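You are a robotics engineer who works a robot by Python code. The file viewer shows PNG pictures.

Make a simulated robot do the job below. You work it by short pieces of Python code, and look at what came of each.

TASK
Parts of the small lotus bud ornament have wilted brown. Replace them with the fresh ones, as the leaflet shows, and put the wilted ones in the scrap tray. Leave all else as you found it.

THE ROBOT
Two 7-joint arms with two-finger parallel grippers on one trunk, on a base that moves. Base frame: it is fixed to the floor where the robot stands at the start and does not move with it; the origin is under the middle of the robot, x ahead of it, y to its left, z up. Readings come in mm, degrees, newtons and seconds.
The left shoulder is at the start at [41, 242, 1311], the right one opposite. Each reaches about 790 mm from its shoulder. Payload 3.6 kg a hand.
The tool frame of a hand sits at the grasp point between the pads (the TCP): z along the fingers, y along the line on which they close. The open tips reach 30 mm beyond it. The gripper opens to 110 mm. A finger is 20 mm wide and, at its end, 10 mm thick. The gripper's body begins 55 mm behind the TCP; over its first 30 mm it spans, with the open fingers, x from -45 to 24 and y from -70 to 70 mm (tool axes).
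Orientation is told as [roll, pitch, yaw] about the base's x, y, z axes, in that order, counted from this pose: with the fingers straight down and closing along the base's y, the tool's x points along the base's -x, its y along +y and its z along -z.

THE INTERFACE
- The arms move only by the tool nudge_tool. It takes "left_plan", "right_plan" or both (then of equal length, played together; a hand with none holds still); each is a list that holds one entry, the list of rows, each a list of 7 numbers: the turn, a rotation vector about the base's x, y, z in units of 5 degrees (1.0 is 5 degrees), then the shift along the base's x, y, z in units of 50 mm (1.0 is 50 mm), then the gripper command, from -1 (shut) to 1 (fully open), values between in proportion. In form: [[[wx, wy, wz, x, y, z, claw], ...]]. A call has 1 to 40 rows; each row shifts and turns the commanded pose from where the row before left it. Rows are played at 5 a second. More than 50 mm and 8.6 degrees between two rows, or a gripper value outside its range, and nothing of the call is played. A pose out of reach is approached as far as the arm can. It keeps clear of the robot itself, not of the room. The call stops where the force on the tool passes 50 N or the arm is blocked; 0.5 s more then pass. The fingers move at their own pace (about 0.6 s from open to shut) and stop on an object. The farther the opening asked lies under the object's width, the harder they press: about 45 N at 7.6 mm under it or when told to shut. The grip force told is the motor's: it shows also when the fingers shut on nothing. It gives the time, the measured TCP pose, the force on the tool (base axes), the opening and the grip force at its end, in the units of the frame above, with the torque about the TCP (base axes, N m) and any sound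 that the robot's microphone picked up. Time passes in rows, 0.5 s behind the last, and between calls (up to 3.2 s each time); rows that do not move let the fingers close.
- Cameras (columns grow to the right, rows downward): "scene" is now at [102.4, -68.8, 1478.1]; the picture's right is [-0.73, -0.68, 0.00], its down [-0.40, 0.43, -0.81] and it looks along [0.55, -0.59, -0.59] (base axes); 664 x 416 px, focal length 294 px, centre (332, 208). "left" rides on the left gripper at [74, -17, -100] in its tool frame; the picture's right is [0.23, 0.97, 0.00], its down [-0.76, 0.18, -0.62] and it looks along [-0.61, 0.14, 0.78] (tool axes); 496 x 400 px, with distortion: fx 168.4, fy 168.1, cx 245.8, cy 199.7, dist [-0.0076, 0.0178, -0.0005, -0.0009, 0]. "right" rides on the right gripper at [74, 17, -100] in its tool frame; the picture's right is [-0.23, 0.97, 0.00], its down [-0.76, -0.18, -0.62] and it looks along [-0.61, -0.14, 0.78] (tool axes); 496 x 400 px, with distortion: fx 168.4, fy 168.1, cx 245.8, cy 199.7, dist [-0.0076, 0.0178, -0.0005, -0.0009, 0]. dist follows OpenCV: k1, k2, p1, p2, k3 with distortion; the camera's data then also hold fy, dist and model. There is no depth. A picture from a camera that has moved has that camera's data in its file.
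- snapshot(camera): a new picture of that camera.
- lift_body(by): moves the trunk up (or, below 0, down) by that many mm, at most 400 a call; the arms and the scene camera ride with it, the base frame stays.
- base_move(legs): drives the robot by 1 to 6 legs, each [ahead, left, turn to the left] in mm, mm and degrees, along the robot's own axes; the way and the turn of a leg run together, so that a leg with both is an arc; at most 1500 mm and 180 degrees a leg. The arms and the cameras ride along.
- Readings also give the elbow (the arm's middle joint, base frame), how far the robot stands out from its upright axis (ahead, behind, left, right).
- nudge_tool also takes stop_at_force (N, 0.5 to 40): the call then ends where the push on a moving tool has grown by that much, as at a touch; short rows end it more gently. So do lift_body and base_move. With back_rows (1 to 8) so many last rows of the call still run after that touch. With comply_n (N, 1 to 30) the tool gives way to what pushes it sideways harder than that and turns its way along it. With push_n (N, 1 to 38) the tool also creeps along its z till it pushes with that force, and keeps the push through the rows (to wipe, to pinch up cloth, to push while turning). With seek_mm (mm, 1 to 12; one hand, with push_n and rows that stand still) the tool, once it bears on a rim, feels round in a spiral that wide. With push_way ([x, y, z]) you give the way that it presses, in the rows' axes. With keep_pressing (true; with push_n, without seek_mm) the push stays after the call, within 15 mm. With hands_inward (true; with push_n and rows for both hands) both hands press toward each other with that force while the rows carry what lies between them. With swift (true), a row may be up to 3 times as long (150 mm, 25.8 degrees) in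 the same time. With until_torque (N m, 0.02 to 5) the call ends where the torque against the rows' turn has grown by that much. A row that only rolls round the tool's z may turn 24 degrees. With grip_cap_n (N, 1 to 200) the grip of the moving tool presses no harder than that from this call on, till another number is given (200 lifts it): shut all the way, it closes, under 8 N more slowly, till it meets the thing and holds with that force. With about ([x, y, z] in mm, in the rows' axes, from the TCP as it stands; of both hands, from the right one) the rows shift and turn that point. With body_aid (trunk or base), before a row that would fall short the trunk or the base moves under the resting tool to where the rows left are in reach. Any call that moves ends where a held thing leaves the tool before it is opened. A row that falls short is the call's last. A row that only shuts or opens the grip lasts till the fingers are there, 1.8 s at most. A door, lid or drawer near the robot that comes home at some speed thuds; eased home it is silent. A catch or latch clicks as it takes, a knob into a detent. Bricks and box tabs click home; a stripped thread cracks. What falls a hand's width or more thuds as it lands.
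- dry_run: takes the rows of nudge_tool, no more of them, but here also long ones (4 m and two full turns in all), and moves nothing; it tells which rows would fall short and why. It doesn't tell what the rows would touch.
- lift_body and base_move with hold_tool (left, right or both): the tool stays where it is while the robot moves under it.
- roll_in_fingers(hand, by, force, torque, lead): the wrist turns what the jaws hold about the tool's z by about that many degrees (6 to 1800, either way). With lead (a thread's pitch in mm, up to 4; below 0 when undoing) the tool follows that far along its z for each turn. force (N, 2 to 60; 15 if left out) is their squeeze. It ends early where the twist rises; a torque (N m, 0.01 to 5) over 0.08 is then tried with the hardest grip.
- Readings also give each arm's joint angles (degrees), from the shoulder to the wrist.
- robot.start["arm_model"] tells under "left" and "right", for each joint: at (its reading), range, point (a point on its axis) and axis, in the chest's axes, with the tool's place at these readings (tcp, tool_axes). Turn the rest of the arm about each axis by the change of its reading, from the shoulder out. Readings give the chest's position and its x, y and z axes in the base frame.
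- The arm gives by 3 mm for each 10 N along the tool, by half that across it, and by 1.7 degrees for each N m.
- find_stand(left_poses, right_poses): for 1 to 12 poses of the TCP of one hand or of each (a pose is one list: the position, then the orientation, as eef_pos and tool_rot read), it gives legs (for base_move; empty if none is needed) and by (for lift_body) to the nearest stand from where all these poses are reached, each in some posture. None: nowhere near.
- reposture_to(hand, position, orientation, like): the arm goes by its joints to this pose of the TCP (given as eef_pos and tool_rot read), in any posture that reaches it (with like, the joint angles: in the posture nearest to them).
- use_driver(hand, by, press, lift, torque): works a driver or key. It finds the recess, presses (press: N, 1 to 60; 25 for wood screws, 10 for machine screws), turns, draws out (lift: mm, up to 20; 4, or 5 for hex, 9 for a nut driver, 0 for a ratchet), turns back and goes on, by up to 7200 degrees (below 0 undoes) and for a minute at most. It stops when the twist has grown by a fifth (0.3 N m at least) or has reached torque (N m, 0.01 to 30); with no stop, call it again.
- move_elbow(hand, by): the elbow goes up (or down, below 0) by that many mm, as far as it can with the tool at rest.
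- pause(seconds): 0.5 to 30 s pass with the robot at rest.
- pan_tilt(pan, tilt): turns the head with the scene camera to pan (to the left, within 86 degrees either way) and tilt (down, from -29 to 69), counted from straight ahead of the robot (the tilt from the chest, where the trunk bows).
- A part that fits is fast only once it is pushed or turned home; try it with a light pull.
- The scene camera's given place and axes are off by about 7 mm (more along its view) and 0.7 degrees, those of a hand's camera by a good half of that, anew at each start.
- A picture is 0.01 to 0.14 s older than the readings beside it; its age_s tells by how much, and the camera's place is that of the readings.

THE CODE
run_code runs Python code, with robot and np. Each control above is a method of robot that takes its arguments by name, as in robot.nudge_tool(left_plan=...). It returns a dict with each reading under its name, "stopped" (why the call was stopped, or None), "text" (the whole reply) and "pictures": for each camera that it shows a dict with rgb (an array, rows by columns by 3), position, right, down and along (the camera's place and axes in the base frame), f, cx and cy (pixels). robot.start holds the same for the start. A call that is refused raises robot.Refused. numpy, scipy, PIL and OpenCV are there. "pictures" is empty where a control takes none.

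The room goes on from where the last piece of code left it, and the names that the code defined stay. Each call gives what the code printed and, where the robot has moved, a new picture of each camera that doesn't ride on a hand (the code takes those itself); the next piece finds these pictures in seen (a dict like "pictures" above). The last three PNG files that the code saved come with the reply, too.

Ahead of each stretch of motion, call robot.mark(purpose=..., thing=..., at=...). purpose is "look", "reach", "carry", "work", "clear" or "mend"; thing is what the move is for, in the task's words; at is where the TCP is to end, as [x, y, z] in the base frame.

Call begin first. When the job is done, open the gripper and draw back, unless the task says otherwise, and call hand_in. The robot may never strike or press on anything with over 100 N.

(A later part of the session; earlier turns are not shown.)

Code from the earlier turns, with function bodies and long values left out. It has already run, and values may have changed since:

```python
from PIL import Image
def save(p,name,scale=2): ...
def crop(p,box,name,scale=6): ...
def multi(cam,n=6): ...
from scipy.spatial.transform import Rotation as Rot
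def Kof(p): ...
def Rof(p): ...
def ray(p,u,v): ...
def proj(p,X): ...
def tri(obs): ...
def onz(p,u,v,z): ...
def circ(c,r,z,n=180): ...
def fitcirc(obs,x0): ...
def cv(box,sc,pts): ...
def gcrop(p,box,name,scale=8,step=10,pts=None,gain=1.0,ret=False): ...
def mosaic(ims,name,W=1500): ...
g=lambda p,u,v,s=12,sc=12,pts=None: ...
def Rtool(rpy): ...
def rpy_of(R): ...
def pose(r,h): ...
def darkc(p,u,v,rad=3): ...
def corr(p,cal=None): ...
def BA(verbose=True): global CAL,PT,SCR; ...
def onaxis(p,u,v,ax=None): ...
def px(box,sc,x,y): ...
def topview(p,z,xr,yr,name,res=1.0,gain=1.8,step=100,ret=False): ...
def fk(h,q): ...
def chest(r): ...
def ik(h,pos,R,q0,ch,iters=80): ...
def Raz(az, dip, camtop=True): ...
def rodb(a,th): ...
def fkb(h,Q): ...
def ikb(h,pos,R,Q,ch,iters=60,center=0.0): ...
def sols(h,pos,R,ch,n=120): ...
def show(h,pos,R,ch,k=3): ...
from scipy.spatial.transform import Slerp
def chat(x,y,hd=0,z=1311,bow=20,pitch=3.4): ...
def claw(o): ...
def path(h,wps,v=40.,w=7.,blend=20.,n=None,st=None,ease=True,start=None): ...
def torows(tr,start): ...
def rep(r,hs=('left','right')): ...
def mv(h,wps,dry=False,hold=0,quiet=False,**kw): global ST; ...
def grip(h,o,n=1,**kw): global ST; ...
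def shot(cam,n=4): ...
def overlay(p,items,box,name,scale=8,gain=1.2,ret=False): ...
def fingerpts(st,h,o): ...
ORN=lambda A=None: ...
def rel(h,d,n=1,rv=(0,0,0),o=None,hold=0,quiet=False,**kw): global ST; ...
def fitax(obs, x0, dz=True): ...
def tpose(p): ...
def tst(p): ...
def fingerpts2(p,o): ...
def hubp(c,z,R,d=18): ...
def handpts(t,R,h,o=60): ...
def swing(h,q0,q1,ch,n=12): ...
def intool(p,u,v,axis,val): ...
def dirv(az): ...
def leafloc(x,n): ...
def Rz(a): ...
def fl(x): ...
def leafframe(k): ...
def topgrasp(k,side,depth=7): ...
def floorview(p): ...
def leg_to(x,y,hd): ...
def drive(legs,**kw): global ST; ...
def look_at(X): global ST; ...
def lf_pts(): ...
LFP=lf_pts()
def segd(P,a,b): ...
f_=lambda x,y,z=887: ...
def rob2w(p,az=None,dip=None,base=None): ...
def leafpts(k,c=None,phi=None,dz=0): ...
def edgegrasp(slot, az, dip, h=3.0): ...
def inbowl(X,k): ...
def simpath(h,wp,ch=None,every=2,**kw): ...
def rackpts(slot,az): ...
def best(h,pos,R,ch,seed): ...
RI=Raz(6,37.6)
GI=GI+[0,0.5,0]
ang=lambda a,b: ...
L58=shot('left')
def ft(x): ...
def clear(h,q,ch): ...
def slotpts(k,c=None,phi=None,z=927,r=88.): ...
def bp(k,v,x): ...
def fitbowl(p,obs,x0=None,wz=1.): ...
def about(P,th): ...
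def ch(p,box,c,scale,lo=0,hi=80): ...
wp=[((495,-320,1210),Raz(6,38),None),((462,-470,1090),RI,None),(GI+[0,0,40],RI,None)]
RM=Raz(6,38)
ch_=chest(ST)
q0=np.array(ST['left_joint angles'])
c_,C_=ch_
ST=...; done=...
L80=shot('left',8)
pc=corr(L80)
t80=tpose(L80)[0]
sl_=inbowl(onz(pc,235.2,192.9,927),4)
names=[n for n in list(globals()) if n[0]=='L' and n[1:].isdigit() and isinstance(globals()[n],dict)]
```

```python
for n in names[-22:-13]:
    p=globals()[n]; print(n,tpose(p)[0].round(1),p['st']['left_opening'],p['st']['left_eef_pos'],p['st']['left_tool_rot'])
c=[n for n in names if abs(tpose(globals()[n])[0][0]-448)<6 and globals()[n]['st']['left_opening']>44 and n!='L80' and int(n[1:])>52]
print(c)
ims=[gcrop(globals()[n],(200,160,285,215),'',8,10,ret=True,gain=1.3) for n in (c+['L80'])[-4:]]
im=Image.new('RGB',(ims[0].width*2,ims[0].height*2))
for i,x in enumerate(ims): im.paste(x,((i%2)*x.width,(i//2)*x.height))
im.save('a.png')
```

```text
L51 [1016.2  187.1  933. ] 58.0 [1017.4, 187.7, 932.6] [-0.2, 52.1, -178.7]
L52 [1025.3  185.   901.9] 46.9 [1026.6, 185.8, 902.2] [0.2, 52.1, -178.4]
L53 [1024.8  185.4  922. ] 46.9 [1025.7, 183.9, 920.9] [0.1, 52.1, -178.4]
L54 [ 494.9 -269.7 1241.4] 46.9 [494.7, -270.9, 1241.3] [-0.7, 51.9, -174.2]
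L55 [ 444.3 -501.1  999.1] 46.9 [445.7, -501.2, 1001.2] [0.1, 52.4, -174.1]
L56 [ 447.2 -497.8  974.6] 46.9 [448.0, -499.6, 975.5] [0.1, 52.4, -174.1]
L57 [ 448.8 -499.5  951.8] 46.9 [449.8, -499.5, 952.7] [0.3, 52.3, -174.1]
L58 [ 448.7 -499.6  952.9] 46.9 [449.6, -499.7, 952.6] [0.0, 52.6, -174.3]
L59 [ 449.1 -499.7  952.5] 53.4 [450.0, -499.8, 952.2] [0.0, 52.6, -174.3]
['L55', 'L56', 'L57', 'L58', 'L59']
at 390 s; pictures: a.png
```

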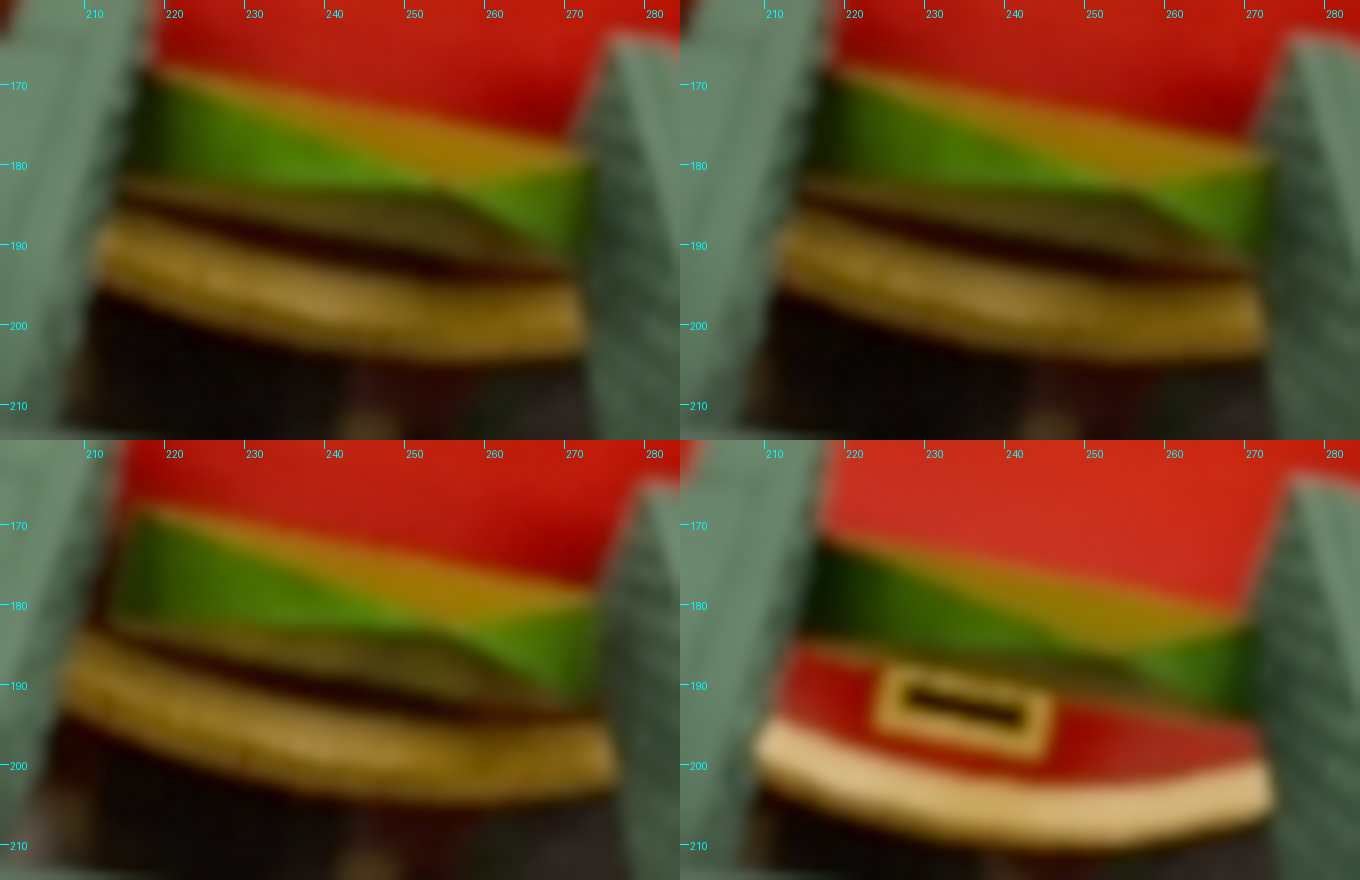

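```python
ims=[overlay(globals()[n],[slotpts(4)],(205,162,280,210),'',9,gain=1.3,ret=True) for n in ('L55','L56','L58','L80')]
im=Image.new('RGB',(ims[0].width*2,ims[0].height*2))
for i,x in enumerate(ims): im.paste(x,((i%2)*x.width,(i//2)*x.height))
im.save('a.png')
def shoulders(p,uv,zs):
    t=tpose(p)[0]; dz=t[2]-zs
    P_=[Rz(-186)@(onz(corr(p),u,v,z+dz)-t) for (u,v),z in zip(uv,(944.2,944.2,942,942))]; return np.array(P_)
sB=shoulders(L58,[(218,167.5),(271,178.5),(214,181.5),(273,193)],952.5); sA=shoulders(L80,[(217,171.5),(270.5,182.3),(213.8,184.3),(272,195)],957)
print(sB.round(1),sB.mean(0)); print(sA.round(1),sA.mean(0))
print('slot rel. TCP now',Rz(-186)@(onz(pc,235.2,192.9,927)-t80))
for n in ('L57','L58','L59'): print(inbowl(tpose(globals()[n])[0],4), inbowl(globals()[n]['st']['left_eef_pos'],4))
```

```text
[[-15.2 -22.4  -8.3]
 [-14.9  20.8  -8.3]
 [ -4.1 -23.5 -10.5]
 [ -3.7  24.3 -10.5]] [-9.47 -0.2  -9.4 ]
[[-13.4 -22.9 -12.8]
 [-13.4  21.9 -12.8]
 [ -3.  -23.6 -15. ]
 [ -3.5  25.  -15. ]] [ -8.32   0.11 -13.9 ]
slot rel. TCP now [-14.68  -1.56 -69.1 ]
[102.41  -0.78 951.81] [101.38  -0.7  952.7 ]
[102.52  -0.7  952.93] [101.6   -0.52 952.6 ]
[102.13  -0.56 952.5 ] [101.21  -0.38 952.2 ]
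at 390 s; pictures: a.png
```

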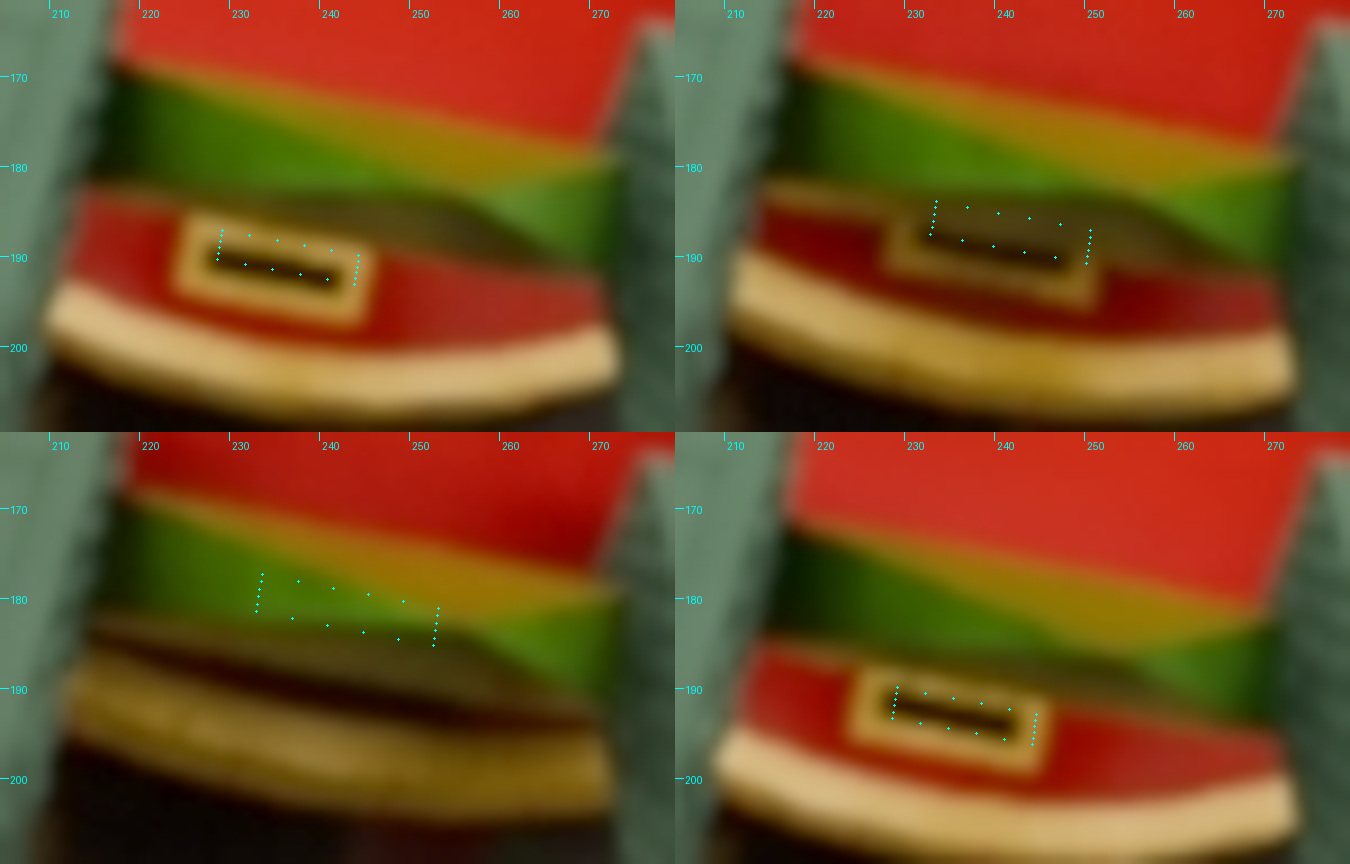

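```python
d=Rz(186)@[-2.0,-1.3,0]
rows=[[0,0,0,d[0]/100,d[1]/100,-6/50,-1]]*2+[[0,0,0,0,0,-5/50,-1]]*2+[[0,0,0,0,0,-3/50,-1]]*7
ST=robot.nudge_tool(left_plan=[rows],stop_at_force=6); rep(ST,('left',))
L81=shot('left',8); print(tpose(L81)[0])
ims=[overlay(globals()[n],[slotpts(4)],(205,162,280,210),'',9,gain=1.3,ret=True) for n in ('L58','L81')]
im=Image.new('RGB',(ims[0].width*2,ims[0].height))
for i,x in enumerate(ims): im.paste(x,((i%2)*x.width,(i//2)*x.height))
im.save('a.png')
```

```text
STOPPED: stopped in row 11 (left hand): the force on the tool changed by as much as was asked; the commanded pose now lies on the row's line, as far along as the tool got
left pos [449.7, -498.3, 957.4] rot [0.2, 52.6, -174.0] F [0.2, -1.7, 2.8] T [0.0, 0.0, -0.01] open 46.7 gf 39.4 q [64, -17, -112, 82, 56, -120, -24] el [345, -240, 1161]
  >> left joints allow a turn about the tool's z of: [150.0, -120.0]
  >> stopped in row 11 (left hand): the force on the tool changed by as much as was asked; the commanded pose now lies on the row's line, as far along as the tool got
[ 450.64 -498.93  957.11]
at 393 s; pictures: scene, a.png
```

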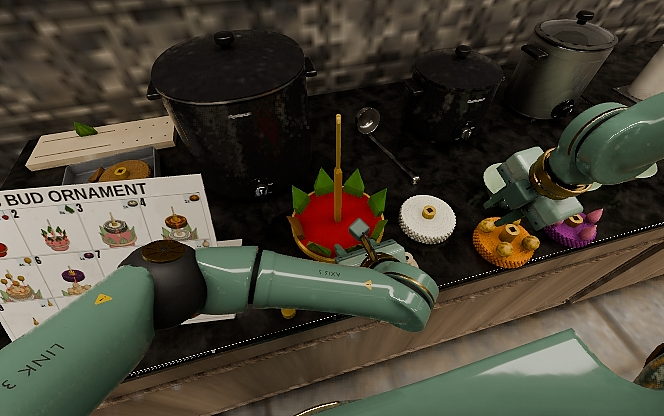

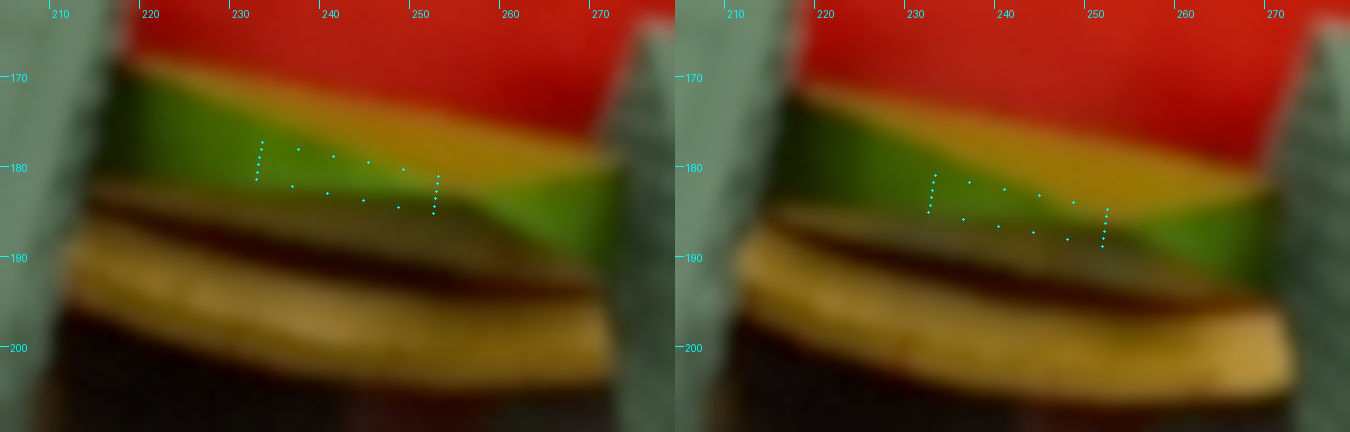

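```python
G2,R2L=topgrasp(2,-1); c2,n2,et2,ax2=leafframe(2)
sl=Slerp([0,1],Rot.from_matrix([RI,R2L]))
wp=[((442,-498,1015),RI,54),((470,-430,1060),sl(0.55).as_matrix(),40),(G2+72*ax2+[-6,-6,0],R2L,26),(G2+38*ax2,R2L,26)]
simpath('left',wp,every=1,blend=14); mv('left',wp+[(G2,R2L,26)],dry=True,blend=14)
```

```text
[ 447. -498.  976.] [65, -16, -109, 85, 58, -124, -24] [0.] {'lf': [210, 209, 252, 202], 'rod': [244, 183, 133, 83], 'el': [350, -238, 1164]}
[ 444. -496. 1010.] [67, -15, -104, 91, 64, -131, -22] [0.] {'lf': [208, 208, 252, 205], 'rod': [245, 186, 135, 85], 'el': [357, -231, 1171]}
[ 448. -483. 1025.] [69, -10, -100, 96, 68, -129, -25] [0.] {'lf': [205, 205, 239, 192], 'rod': [234, 175, 125, 77], 'el': [369, -208, 1180]}
[ 454. -468. 1035.] [70, -5, -96, 100, 71, -124, -30] [0.] {'lf': [204, 204, 223, 174], 'rod': [220, 162, 111, 69], 'el': [378, -181, 1188]}
[ 460. -453. 1045.] [71, -1, -91, 103, 74, -119, -36] [0.] {'lf': [205, 204, 208, 155], 'rod': [202, 152, 98, 62], 'el': [384, -155, 1193]}
[ 467. -438. 1054.] [72, 4, -87, 105, 79, -114, -42] [0.] {'lf': [207, 203, 193, 136], 'rod': [189, 145, 84, 59], 'el': [386, -130, 1198]}
[ 478. -423. 1056.] [71, 8, -83, 104, 83, -109, -50] [0.] {'lf': [210, 194, 175, 111], 'rod': [175, 137, 68, 55], 'el': [385, -107, 1197]}
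[ 495. -408. 1049.] [70, 11, -79, 100, 87, -104, -60] [0.] {'lf': [213, 174, 154, 83], 'rod': [164, 131, 54, 51], 'el': [380, -90, 1191]}
[ 511. -393. 1042.] [68, 14, -75, 95, 92, -100, -69] [0.] {'lf': [216, 149, 129, 56], 'rod': [163, 134, 55, 50], 'el': [376, -78, 1187]}
[ 528. -379. 1033.] [67, 14, -72, 88, 98, -98, -78] [0.] {'lf': [217, 121, 100, 29], 'rod': [172, 143, 67, 63], 'el': [373, -73, 1183]}
[ 536. -377. 1014.] [65, 13, -72, 83, 98, -96, -83] [0.] {'lf': [214, 99, 87, 20], 'rod': [172, 145, 69, 67], 'el': [370, -78, 1173]}
[ 539. -378. 1001.] [64, 13, -72, 81, 96, -95, -86] [0.] {'lf': [213, 89, 84, 25], 'rod': [170, 143, 67, 65], 'el': [368, -83, 1167]}
13 rows: every row is in reach
at 393 s; pictures: scene
```

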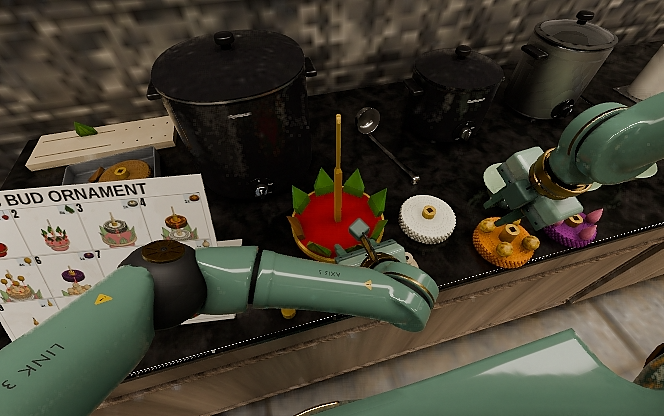

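```python
def tilted(k,side,tl,depth=7):
    c,n,et,ax=leafframe(k); G,R=topgrasp(k,side,depth); Rt=Rot.from_rotvec(-np.radians(tl)*n).as_matrix()
    if (Rt@ax)@et*np.sign(tl or 1)<0: Rt=Rt.T
    return c+Rt@(G-c),Rt@R
er2=dirv(96)
def lfbox(T,R):
    Lr=(LFP-T)@R; return round(np.linalg.norm(np.maximum(0,np.maximum([-45,-70,-125]-Lr,Lr-[24,70,-55])),axis=1).min())
print(len(LFP))
for tl in (0,10,20,30):
    for h,s in (('left',-1),('right',1)):
        G,R=tilted(2,s,tl); o=[]
        for dz,dr in ((0,0),(20,0),(40,5),(60,8),(80,0),(100,0)):
            T=G+[0,0,dz]+dr*er2; o.append((lfbox(T,R),round(segd(LFP,T-100*R[:,2],T-200*R[:,2]))))
        print(tl,h,G.round(),R[:,2].round(2),o)
```

```text
800
0 left [ 540. -390.  965.] [ 0.03 -0.31 -0.95] [(30, 83), (27, 89), (20, 90), (20, 93), (32, 106), (38, 113)]
0 right [ 540. -390.  965.] [ 0.03 -0.31 -0.95] [(30, 83), (27, 89), (19, 90), (16, 93), (30, 106), (36, 113)]
10 left [ 536. -391.  965.] [ 0.2  -0.28 -0.94] [(31, 101), (33, 105), (32, 104), (33, 105), (44, 116), (47, 121)]
10 right [ 536. -391.  965.] [ 0.2  -0.28 -0.94] [(27, 101), (25, 105), (21, 104), (22, 105), (33, 116), (37, 121)]
20 left [ 532. -391.  964.] [ 0.37 -0.25 -0.89] [(42, 115), (44, 117), (42, 116), (42, 117), (52, 127), (54, 132)]
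20 right [ 532. -391.  964.] [ 0.37 -0.25 -0.89] [(32, 115), (34, 117), (33, 116), (32, 117), (42, 127), (44, 132)]
30 left [ 529. -392.  962.] [ 0.53 -0.21 -0.82] [(51, 125), (53, 127), (50, 126), (49, 128), (58, 139), (62, 144)]
30 right [ 529. -392.  962.] [ 0.53 -0.21 -0.82] [(42, 125), (44, 127), (41, 126), (40, 128), (49, 139), (52, 144)]
at 393 s; pictures: none, as the robot has not moved
```

```python
G2,R2L=tilted(2,-1,20)
sl=Slerp([0,1],Rot.from_matrix([RI,R2L]))
PRE2=G2+[0,0,50]+9*er2
wp=[((442,-498,1015),RI,54),((470,-430,1055),sl(0.6).as_matrix(),42),(PRE2+[-6,-3,22],R2L,34),(PRE2,R2L,34)]
simpath('left',wp,every=2,blend=14); r=mv('left',wp+[(G2,R2L,34)],dry=True,blend=14)
assert 'every row is in reach' in r['text']
robot.mark(purpose='clear',thing='fresh leaf in the front slot',at=[442,-498,1015])
grip('left',54)
robot.mark(purpose='reach',thing='wilted leaf at the left',at=G2.tolist())
mv('left',wp,blend=14,v=35)
L82=shot('left'); print(tpose(L82)[0])
overlay(L82,[leafpts(2),fingerpts2(L82,34)],(170,90,330,250),'a.png',5)
gcrop(L82,(0,0,496,400),'b.png',2,50)
```

```text
[ 447. -498.  977.] [65, -16, -109, 85, 58, -124, -24] [0.] {'lf': [210, 209, 252, 203], 'rod': [244, 183, 133, 83], 'el': [350, -238, 1164]}
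[ 450. -478. 1027.] [69, -9, -100, 98, 67, -128, -25] [0.] {'lf': [204, 204, 233, 187], 'rod': [235, 173, 122, 73], 'el': [371, -201, 1181]}
[ 468. -436. 1050.] [72, 4, -92, 108, 71, -115, -35] [0.] {'lf': [207, 206, 190, 137], 'rod': [206, 154, 90, 55], 'el': [386, -131, 1197]}
[ 513. -396. 1040.] [70, 15, -84, 104, 74, -95, -57] [0.] {'lf': [219, 171, 138, 65], 'rod': [180, 141, 59, 53], 'el': [377, -71, 1193]}
[ 532. -382. 1014.] [68, 17, -82, 98, 73, -87, -66] [0.] {'lf': [221, 139, 113, 43], 'rod': [179, 144, 65, 61], 'el': [369, -60, 1180]}
11 rows: every row is in reach
left pos [450.1, -497.3, 956.4] rot [0.1, 52.5, -173.9] F [-0.7, 0.4, 0.0] T [-0.07, -0.02, 0.01] open 53.8 gf 0.1 q [64, -17, -112, 82, 56, -120, -24] el [346, -241, 1157]
  >> left joints allow a turn about the tool's z of: [150.0, -120.0]
left pos [531.5, -382.1, 1014.4] rot [19.1, 19.0, -167.5] F [0.3, -1.4, 0.7] T [-0.03, 0.0, -0.03] open 34.6 gf 0.0 q [67, 17, -82, 98, 73, -88, -66] el [368, -60, 1180]
  >> left joints allow a turn about the tool's z of: [110.0, -260.0]
   err [-0.   0.2  0.8] [-0.  -0.   0.1]
[ 532.21 -382.57 1014.16]
at 396 s; pictures: scene, a.png, b.png
```

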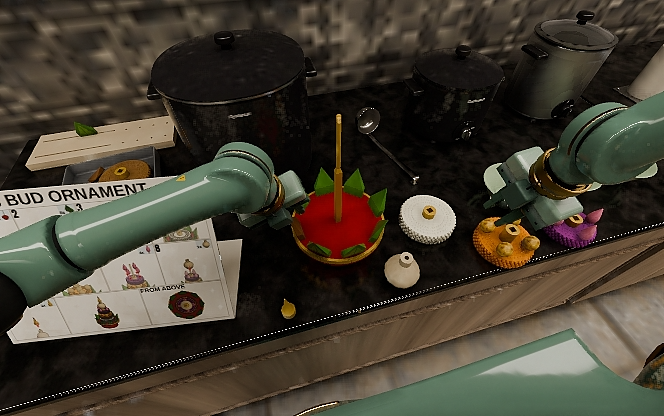

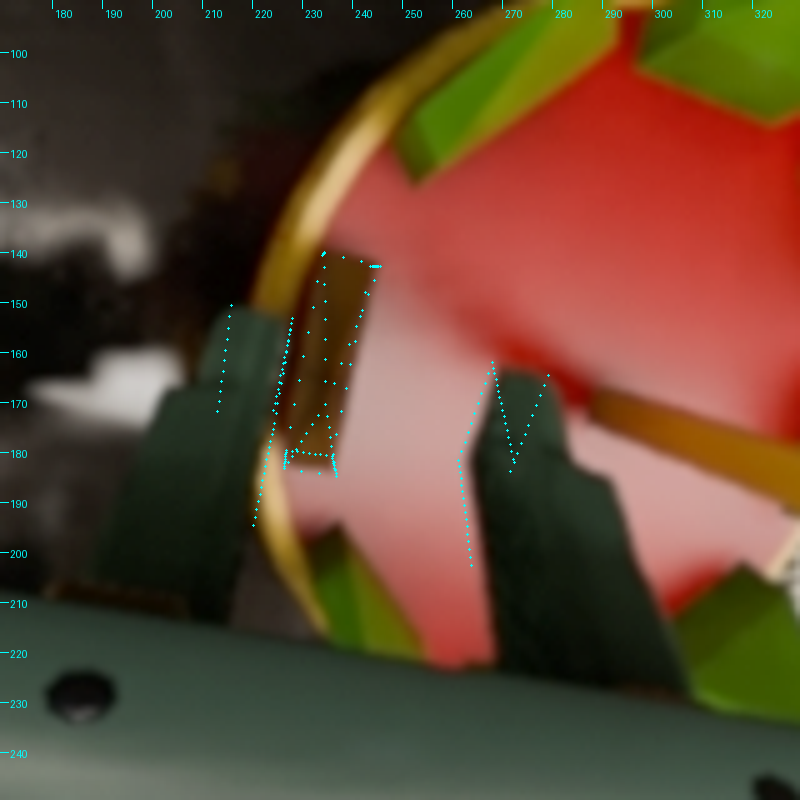

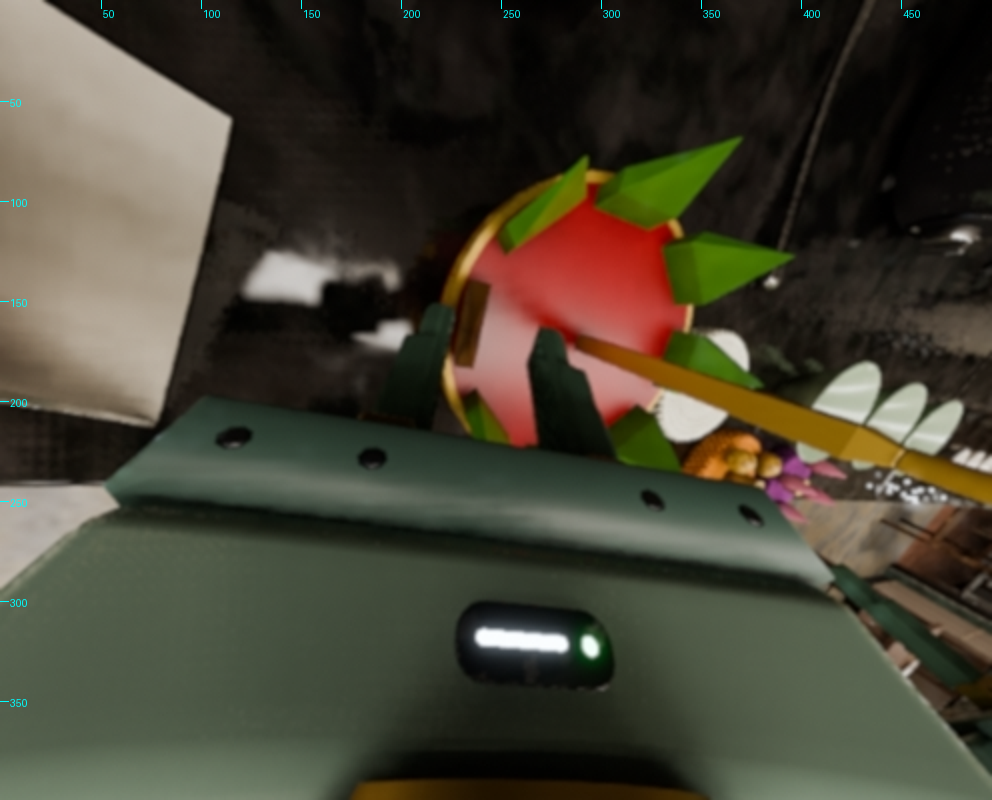

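```python
mv('left',[(G2+0.5*n2,R2L,27)],v=15,start=tpose(L82),stop_at_force=6)
grip('left',0,grip_cap_n=40)
P2g=pose(ST,'left'); L83=shot('left'); print(tpose(L83)[0],G2)
robot.mark(purpose='work',thing='wilted leaf at the left',at=(P2g[0]+[0,0,24]).tolist())
rel('left',[0,0,24],n=4,stop_at_force=20)
L84=shot('left')
ims=[gcrop(p,(200,120,290,220),'',7,10,ret=True,gain=1.3) for p in (L83,L84)]
im=Image.new('RGB',(ims[0].width*2,ims[0].height)); im.paste(ims[0],(0,0)); im.paste(ims[1],(ims[0].width,0)); im.save('a.png')
PC,RC=rob2w([448,325,1240],5,38); print(PC)
sl=Slerp([0,1],Rot.from_matrix([R2L,RC]))
wpL=[((520,-392,1060),R2L,None),((480,-385,1170),sl(0.5).as_matrix(),None),((478,-280,1240),RC,None),(PC,RC,None)]
simpath('left',wpL); mv('left',wpL,dry=True)
```

```text
left pos [531.1, -391.7, 963.2] rot [18.9, 18.9, -167.6] F [0.8, 0.3, -0.7] T [0.02, -0.03, -0.01] open 27.6 gf 0.1 q [62, 14, -84, 92, 65, -82, -70] el [359, -72, 1152]
  >> left joints allow a turn about the tool's z of: [110.0, -230.0]
   err [-1.3 -0.9 -0.2] [0.1 0.1 0. ]
left pos [531.4, -391.4, 963.4] rot [18.8, 18.8, -167.7] F [-0.5, 0.5, 0.0] T [0.04, 0.07, 0.01] open 10.4 gf 32.6 q [62, 14, -84, 92, 66, -82, -70] el [356, -76, 1154]
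  >> left joints allow a turn about the tool's z of: [110.0, -230.0]
[ 531.63 -391.15  963.76] [ 532.46 -391.29  963.56]
left pos [533.1, -392.0, 988.6] rot [18.7, 18.9, -167.5] F [0.3, -0.1, -0.5] T [0.02, 0.06, 0.02] open 10.4 gf 32.6 q [65, 15, -83, 95, 69, -85, -68] el [362, -72, 1162]
  >> left joints allow a turn about the tool's z of: [110.0, -260.0]
[ 494.29  -34.04 1240.  ]
[ 522. -392. 1046.] [70, 16, -81, 102, 77, -94, -61] [0.] {'lf': [220, 162, 129, 56], 'rod': [177, 139, 58, 54], 'el': [377, -66, 1193]}
[ 499. -388. 1118.] [80, 15, -83, 112, 85, -110, -45] [0.] {'lf': [230, 223, 143, 99], 'rod': [214, 155, 74, 65], 'el': [394, -72, 1243]}
[ 480. -366. 1182.] [93, 14, -86, 121, 95, -124, -29] [0.] {'lf': [266, 266, 151, 100], 'rod': [267, 196, 117, 94], 'el': [401, -73, 1308]}
[ 478. -302. 1224.] [101, 23, -89, 130, 100, -132, -25] [0.] {'lf': [312, 312, 145, 110], 'rod': [317, 252, 173, 156], 'el': [387, -30, 1353]}
[ 481. -230. 1240.] [100, 37, -86, 138, 97, -131, -33] [0.] {'lf': [335, 334, 152, 116], 'rod': [363, 309, 230, 228], 'el': [353, 40, 1344]}
[ 486. -153. 1240.] [92, 54, -77, 142, 88, -120, -53] [0.] {'lf': [373, 337, 154, 117], 'rod': [415, 372, 294, 290], 'el': [290, 110, 1314]}
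[ 492.  -76. 1240.] [86, 71, -71, 141, 80, -102, -75] [0.] {'lf': [441, 340, 156, 119], 'rod': [474, 439, 363, 359], 'el': [211, 157, 1304]}
[ 494.  -34. 1240.] [84, 79, -69, 138, 78, -91, -86] [0.] {'lf': [480, 341, 157, 120], 'rod': [509, 478, 402, 398], 'el': [168, 170, 1307]}
16 rows: every row is in reach
at 401 s; pictures: scene, a.png
```

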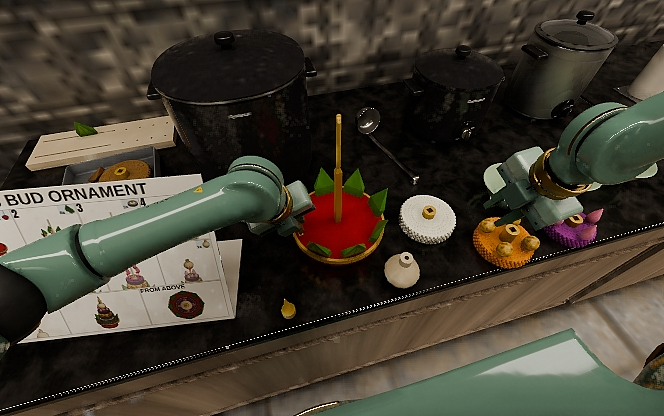

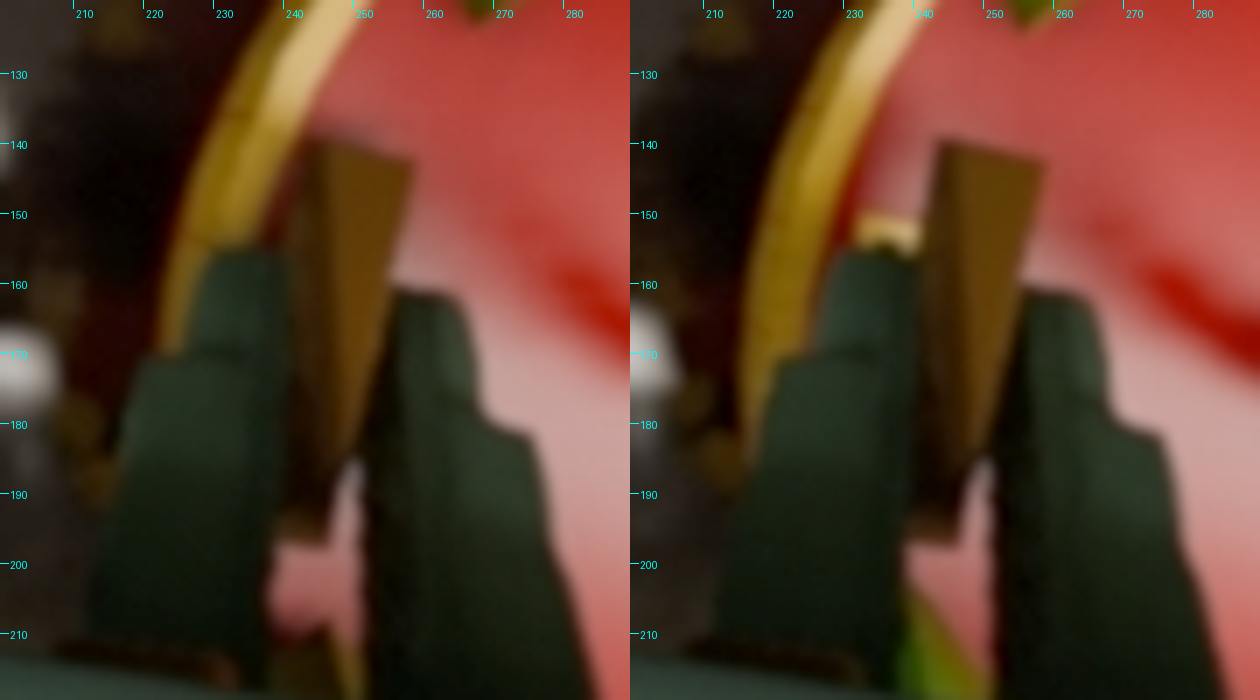

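```python
wpL[2]=((492,-280,1240),RC,None)
robot.mark(purpose='carry',thing='wilted leaf at the left',at=PC.tolist())
mv('left',wpL)
G4,R4t=tilted(4,1,25); er4=dirv(186); print(G4,R4t)
PRE4=G4+[0,0,48]+11*er4
wpR=[((425,-600,1070),R4t,30),(PRE4+[0,-8,25],R4t,32),(PRE4,R4t,32)]
simpath('right',wpR); mv('right',wpR,dry=True)
arc=[(about(G4,-th)+[0,0,dz],Rz(-th)@R4t,None) for th,dz in ((0,20),(3,75),(25,100),(45,105),(65,100),(87,75),(90,20),(90,0))]
mv('right',wpR+[(G4,R4t,26)]+arc,dry=True,v=49,w=8.4)
ch_=chest(ST)
for P_,R_,_ in arc[::2]+arc[-1:]: show('right',P_,R_,ch_,2)
```

```text
left pos [493.8, -33.0, 1238.1] rot [0.3, 51.7, -173.1] F [-0.4, 0.6, 1.5] T [0.0, 0.02, 0.02] open 10.4 gf 33.1 q [86, 80, -71, 138, 78, -90, -88] el [162, 170, 1311]
  >> left joints allow a turn about the tool's z of: [80.0, -260.0]
   err [-0.5  1.  -1.9] [-0.2  0.3 -0.5]
[ 452.82 -509.66  962.82] [[ 0.22 -0.95  0.23]
 [-0.89 -0.1   0.45]
 [-0.4  -0.31 -0.86]]
[ 414. -732. 1056.] [-21, 127, -13, 134, 75, -29, -21] [0.] {'lf': [606, 544, 491, 438], 'rod': [325, 301, 218, 216], 'el': [223, -864, 1465]}
[ 420. -663. 1064.] [-27, 128, -3, 135, 82, -22, -25] [0.] {'lf': [606, 511, 422, 383], 'rod': [293, 255, 167, 163], 'el': [245, -858, 1458]}
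[ 427. -594. 1065.] [-39, 128, 12, 134, 80, -18, -19] [0.] {'lf': [606, 470, 354, 319], 'rod': [255, 209, 118, 113], 'el': [276, -852, 1435]}
[ 439. -532. 1039.] [-60, 131, 33, 131, 64, -28, 5] [0.] {'lf': [606, 406, 289, 255], 'rod': [202, 161, 76, 71], 'el': [327, -831, 1386]}
[ 442. -511. 1011.] [-66, 137, 35, 128, 52, -27, 18] [6.] {'lf': [600, 380, 266, 234], 'rod': [186, 146, 66, 60], 'el': [354, -806, 1372]}
9 rows: every row is in reach
22 rows: right hand would fall short: row 13, 14, 15, 16, 17, 18, 19, 20, 21, 22 (row 13: joint 1, 2 at its end (1 is at the shoulder); short by 14.0 mm and 7.0 degrees; another posture of the arm reaches the last pose; with body_aid the robot looks for a place from which the rows are in reach)
right [ 453. -510.  983.] m21 [49, 55, -71, 123, -142, 67, 129] el[273, -849, 1174] | m21 [19, 38, -33, 123, 79, -95, -21] el[212, -794, 1071]
right [ 453. -466. 1063.] m11 [18, 9, -23, 133, 143, 145, 87] el[220, -648, 1017] | m11 [112, 37, -129, 133, -149, 57, -153] el[376, -774, 1374]
right [ 491. -409. 1063.] m27 [80, 22, -93, 117, 84, -116, 101] el[408, -694, 1241] | m21 [110, 13, -123, 117, -143, 81, -122] el[416, -648, 1382]
right [ 531. -391.  983.] m33 [68, 10, -90, 92, 79, -122, 116] el[395, -631, 1174] | m22 [96, 2, -124, 92, -142, 89, -112] el[425, -588, 1305]
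right [ 531. -391.  963.] m33 [65, 10, -90, 90, 74, -119, 114] el[389, -629, 1163] | m20 [93, 1, -125, 90, -144, 87, -112] el[424, -584, 1290]
at 405 s; pictures: scene
```

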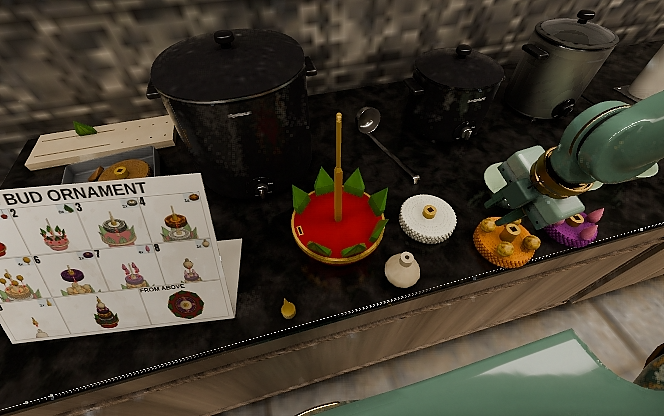

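```python
q0=np.array(ST['right_joint angles']); c_,C_=ch_; cands=[]
for PM in ([440,-520,1045],[435,-560,1070],[430,-620,1075],[425,-680,1075],[420,-740,1070]):
    for seed in ([30,50,-45,130,80,-100,-20],[50,60,-65,130,60,-75,-30]):
        q1,e,_=ikb('right',PM,R4t,np.array([seed],float),ch_,60)
        if e[0]>1: continue
        Q=np.linspace(q0,q1[0],15); t,R,pts,_=fkb('right',Q); T=t@C_.T+c_
        cl=np.array([clear('right',q,ch_)['rod'] for q in Q]).min(0)
        print(PM,q1[0].round().astype(int).tolist(),'minz',T[:,2].min().round(),'x',T[:,0].min().round(),T[:,0].max().round(),'y',T[:,1].min().round(),T[:,1].max().round(),cl)
```

```text
[440, -520, 1045] [31, 50, -39, 132, 88, -94, -10] minz 1013.0 x 407.0 440.0 y -756.0 -520.0 [194 154  72  67]
[440, -520, 1045] [50, 59, -63, 132, 85, -77, -9] minz 1018.0 x 405.0 440.0 y -763.0 -520.0 [194 154  72  67]
[435, -560, 1070] [30, 59, -34, 134, 96, -91, -14] minz 1039.0 x 409.0 435.0 y -753.0 -560.0 [227 181  91  85]
[435, -560, 1070] [52, 68, -61, 134, 93, -73, -16] minz 1043.0 x 406.0 435.0 y -762.0 -560.0 [227 181  91  85]
[430, -620, 1075] [21, 73, -26, 133, 102, -78, -29] minz 1056.0 x 411.0 430.0 y -751.0 -620.0 [275 227 136 130]
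[430, -620, 1075] [51, 81, -60, 133, 100, -65, -32] minz 1057.0 x 408.0 430.0 y -767.0 -620.0 [275 227 136 130]
[425, -680, 1075] [6, 92, -19, 128, 111, -56, -51] minz 1057.0 x 411.0 425.0 y -749.0 -680.0 [327 279 190 184]
[425, -680, 1075] [48, 91, -60, 128, 111, -58, -50] minz 1057.0 x 408.0 425.0 y -778.0 -680.0 [327 279 190 184]
[420, -740, 1070] [8, 106, -31, 122, 129, -43, -80] minz 1057.0 x 411.0 420.0 y -767.0 -740.0 [333 312 231 229]
[420, -740, 1070] [45, 98, -61, 122, 122, -55, -70] minz 1057.0 x 406.0 420.0 y -799.0 -740.0 [333 312 231 229]
at 405 s; pictures: none, as the robot has not moved
```

```python
robot.mark(purpose='reach',thing='fresh leaf in the front slot',at=G4.tolist())
done=False
for PM in ([440,-528,1062],[435,-560,1070],[430,-620,1075]):
    for seed in ([30,50,-45,130,80,-100,-20],[45,58,-58,130,65,-80,-30]):
        q1,e,_=ikb('right',PM,R4t,np.array([seed],float),ch_,60)
        try:
            ST=robot.reposture_to(hand='right',position=list(map(float,PM)),orientation=list(map(float,rpy_of(R4t))),like=q1[0].tolist()); done=True; break
        except robot.Refused as ex: print('refused',PM,ex)
    if done: break
rep(ST,('right',))
if done:
    wpR=[(PRE4,R4t,32)]
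    mv('right',wpR+[(G4,R4t,26)]+arc,dry=True,v=49,w=8.4); simpath('right',wpR+[(G4,R4t,26)]+arc,blend=10)
```

```text
right pos [438.9, -527.9, 1062.2] rot [-19.5, -23.8, 103.9] F [-0.1, 0.4, -0.8] T [0.02, 0.01, -0.01] open 25.5 gf 0.0 q [35, 53, -41, 133, 92, -93, -9] el [248, -850, 1145]
17 rows: every row is in reach
[ 443. -511. 1006.] [28, 47, -43, 127, 81, -88, -15] [0.] {'lf': [604, 379, 266, 235], 'rod': [186, 147, 67, 62], 'el': [234, -828, 1113]}
[ 453. -508.  997.] [28, 45, -43, 124, 79, -88, -16] [0.] {'lf': [602, 371, 262, 232], 'rod': [177, 138, 57, 52], 'el': [236, -820, 1107]}
[ 452. -493. 1045.] [35, 43, -45, 131, 81, -99, 6] [0.] {'lf': [594, 366, 249, 222], 'rod': [176, 136, 56, 51], 'el': [263, -811, 1116]}
[ 453. -469. 1061.] [40, 37, -50, 133, 77, -111, 31] [0.] {'lf': [571, 345, 226, 202], 'rod': [179, 137, 57, 52], 'el': [289, -780, 1110]}
[ 462. -447. 1066.] [44, 29, -56, 131, 76, -124, 54] [0.] {'lf': [534, 318, 203, 172], 'rod': [179, 136, 56, 51], 'el': [313, -742, 1106]}
[ 475. -427. 1066.] [47, 22, -60, 125, 77, -136, 75] [0.] {'lf': [491, 285, 180, 144], 'rod': [178, 137, 56, 51], 'el': [332, -702, 1105]}
[ 491. -409. 1062.] [50, 15, -62, 117, 80, -146, 94] [0.] {'lf': [452, 249, 159, 109], 'rod': [169, 138, 57, 52], 'el': [345, -665, 1107]}
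[ 512. -399. 1047.] [51, 9, -63, 106, 80, -151, 107] [0.] {'lf': [422, 206, 144, 67], 'rod': [157, 136, 56, 51], 'el': [350, -633, 1108]}
[ 528. -392. 1006.] [50, 6, -65, 95, 70, -143, 108] [0.] {'lf': [405, 161, 126, 47], 'rod': [150, 138, 58, 53], 'el': [346, -614, 1103]}
[ 531. -391.  963.] [49, 6, -70, 89, 61, -131, 104] [0.] {'lf': [408, 141, 120, 38], 'rod': [150, 138, 58, 53], 'el': [342, -616, 1098]}
at 407 s; pictures: scene
```

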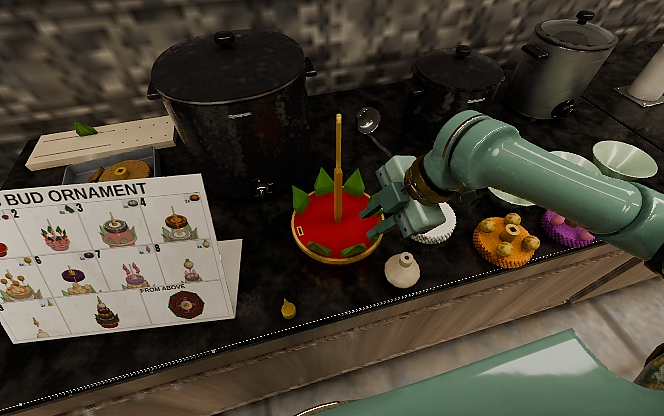

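```python
mv('right',wpR,v=30)
R85=shot('right',6); print(tpose(R85)[0])
overlay(R85,[leafpts(4),fingerpts2(R85,32)],(200,110,310,220),'a.png',9)
overlay(R85,[leafpts(k) for k in (5,6,7,0,1)],(20,30,300,250),'b.png',4)
```

```text
right pos [443.1, -511.3, 1011.4] rot [-20.0, -23.4, 104.7] F [-0.1, -0.2, -0.1] T [-0.01, 0.03, 0.0] open 32.3 gf 0.0 q [29, 48, -44, 128, 81, -89, -14] el [235, -830, 1116]
  >> right joints allow a turn about the tool's z of: [190.0, -160.0]
   err [ 1.2 -0.5  0.6] [-0.2 -0.3  0.4]
[ 444.03 -510.31 1012.05]
at 409 s; pictures: scene, a.png, b.png
```

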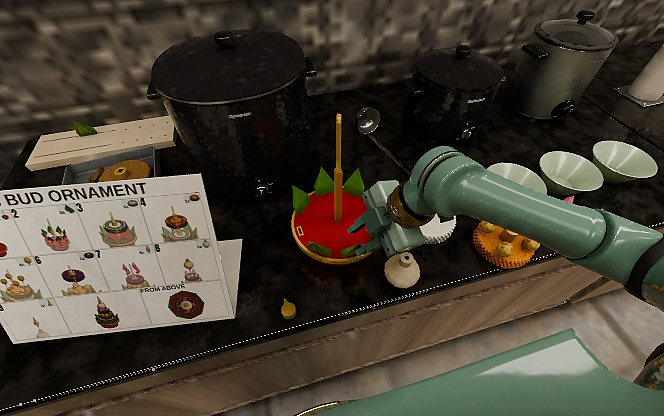

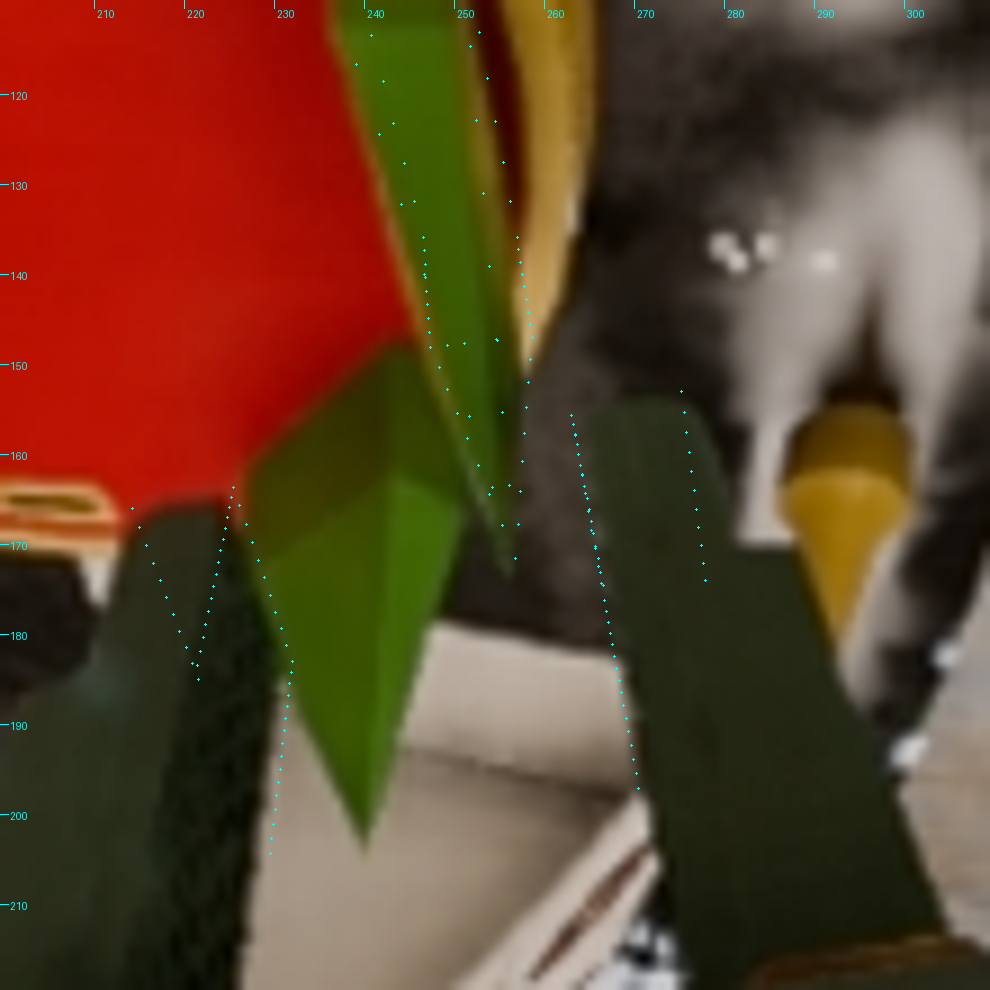

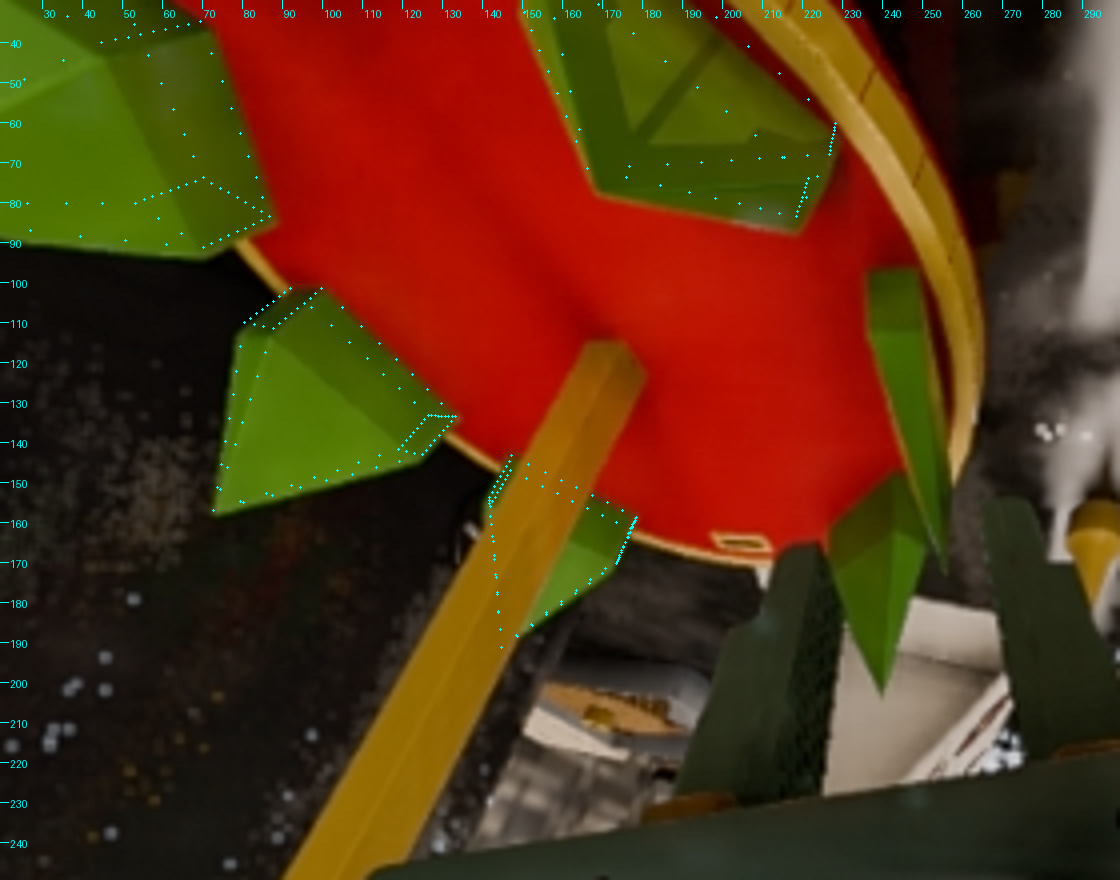

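```python
mv('right',[(G4-1.3*er4,R4t,28)],v=15,start=tpose(R85),stop_at_force=6)
grip('right',0,grip_cap_n=40)
R86=shot('right',8); P4g=pose(ST,'right'); print(tpose(R86)[0])
robot.mark(purpose='carry',thing='fresh leaf to the left slot',at=about(G4,-90).tolist())
rel('right',[0,0,19],n=3,stop_at_force=20)
R87=shot('right',8); print(tpose(R87)[0])
ims=[gcrop(p,(160,95,290,185),'',5.3,10,ret=True,gain=1.3) for p in (R86,R87)]
im=Image.new('RGB',(ims[0].width*2,ims[0].height)); im.paste(ims[0],(0,0)); im.paste(ims[1],(ims[0].width,0)); im.save('a.png')
```

```text
right pos [451.6, -508.9, 961.8] rot [-19.5, -23.6, 104.3] F [0.4, 0.1, 0.1] T [-0.02, 0.02, -0.01] open 28.5 gf 0.0 q [24, 44, -44, 120, 75, -83, -22] el [225, -815, 1096]
  >> right joints allow a turn about the tool's z of: [200.0, -150.0]
   err [-2.5  0.6 -1. ] [-0.1  0.2  0.2]
right pos [451.8, -509.4, 961.4] rot [-19.3, -23.9, 103.8] F [-1.6, -0.4, 0.7] T [-0.02, 0.04, 0.0] open 10.3 gf 32.8 q [24, 44, -44, 120, 75, -83, -22] el [225, -815, 1096]
  >> right joints allow a turn about the tool's z of: [200.0, -150.0]
[ 453.54 -509.61  963.39]
right pos [453.9, -511.0, 980.7] rot [-19.4, -23.6, 103.8] F [0.3, 0.0, -0.1] T [0.01, -0.02, 0.01] open 10.3 gf 33.6 q [26, 45, -44, 122, 78, -85, -19] el [233, -822, 1105]
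  >> right joints allow a turn about the tool's z of: [200.0, -150.0]
[ 455.07 -511.15  980.82]
at 414 s; pictures: scene, a.png
```

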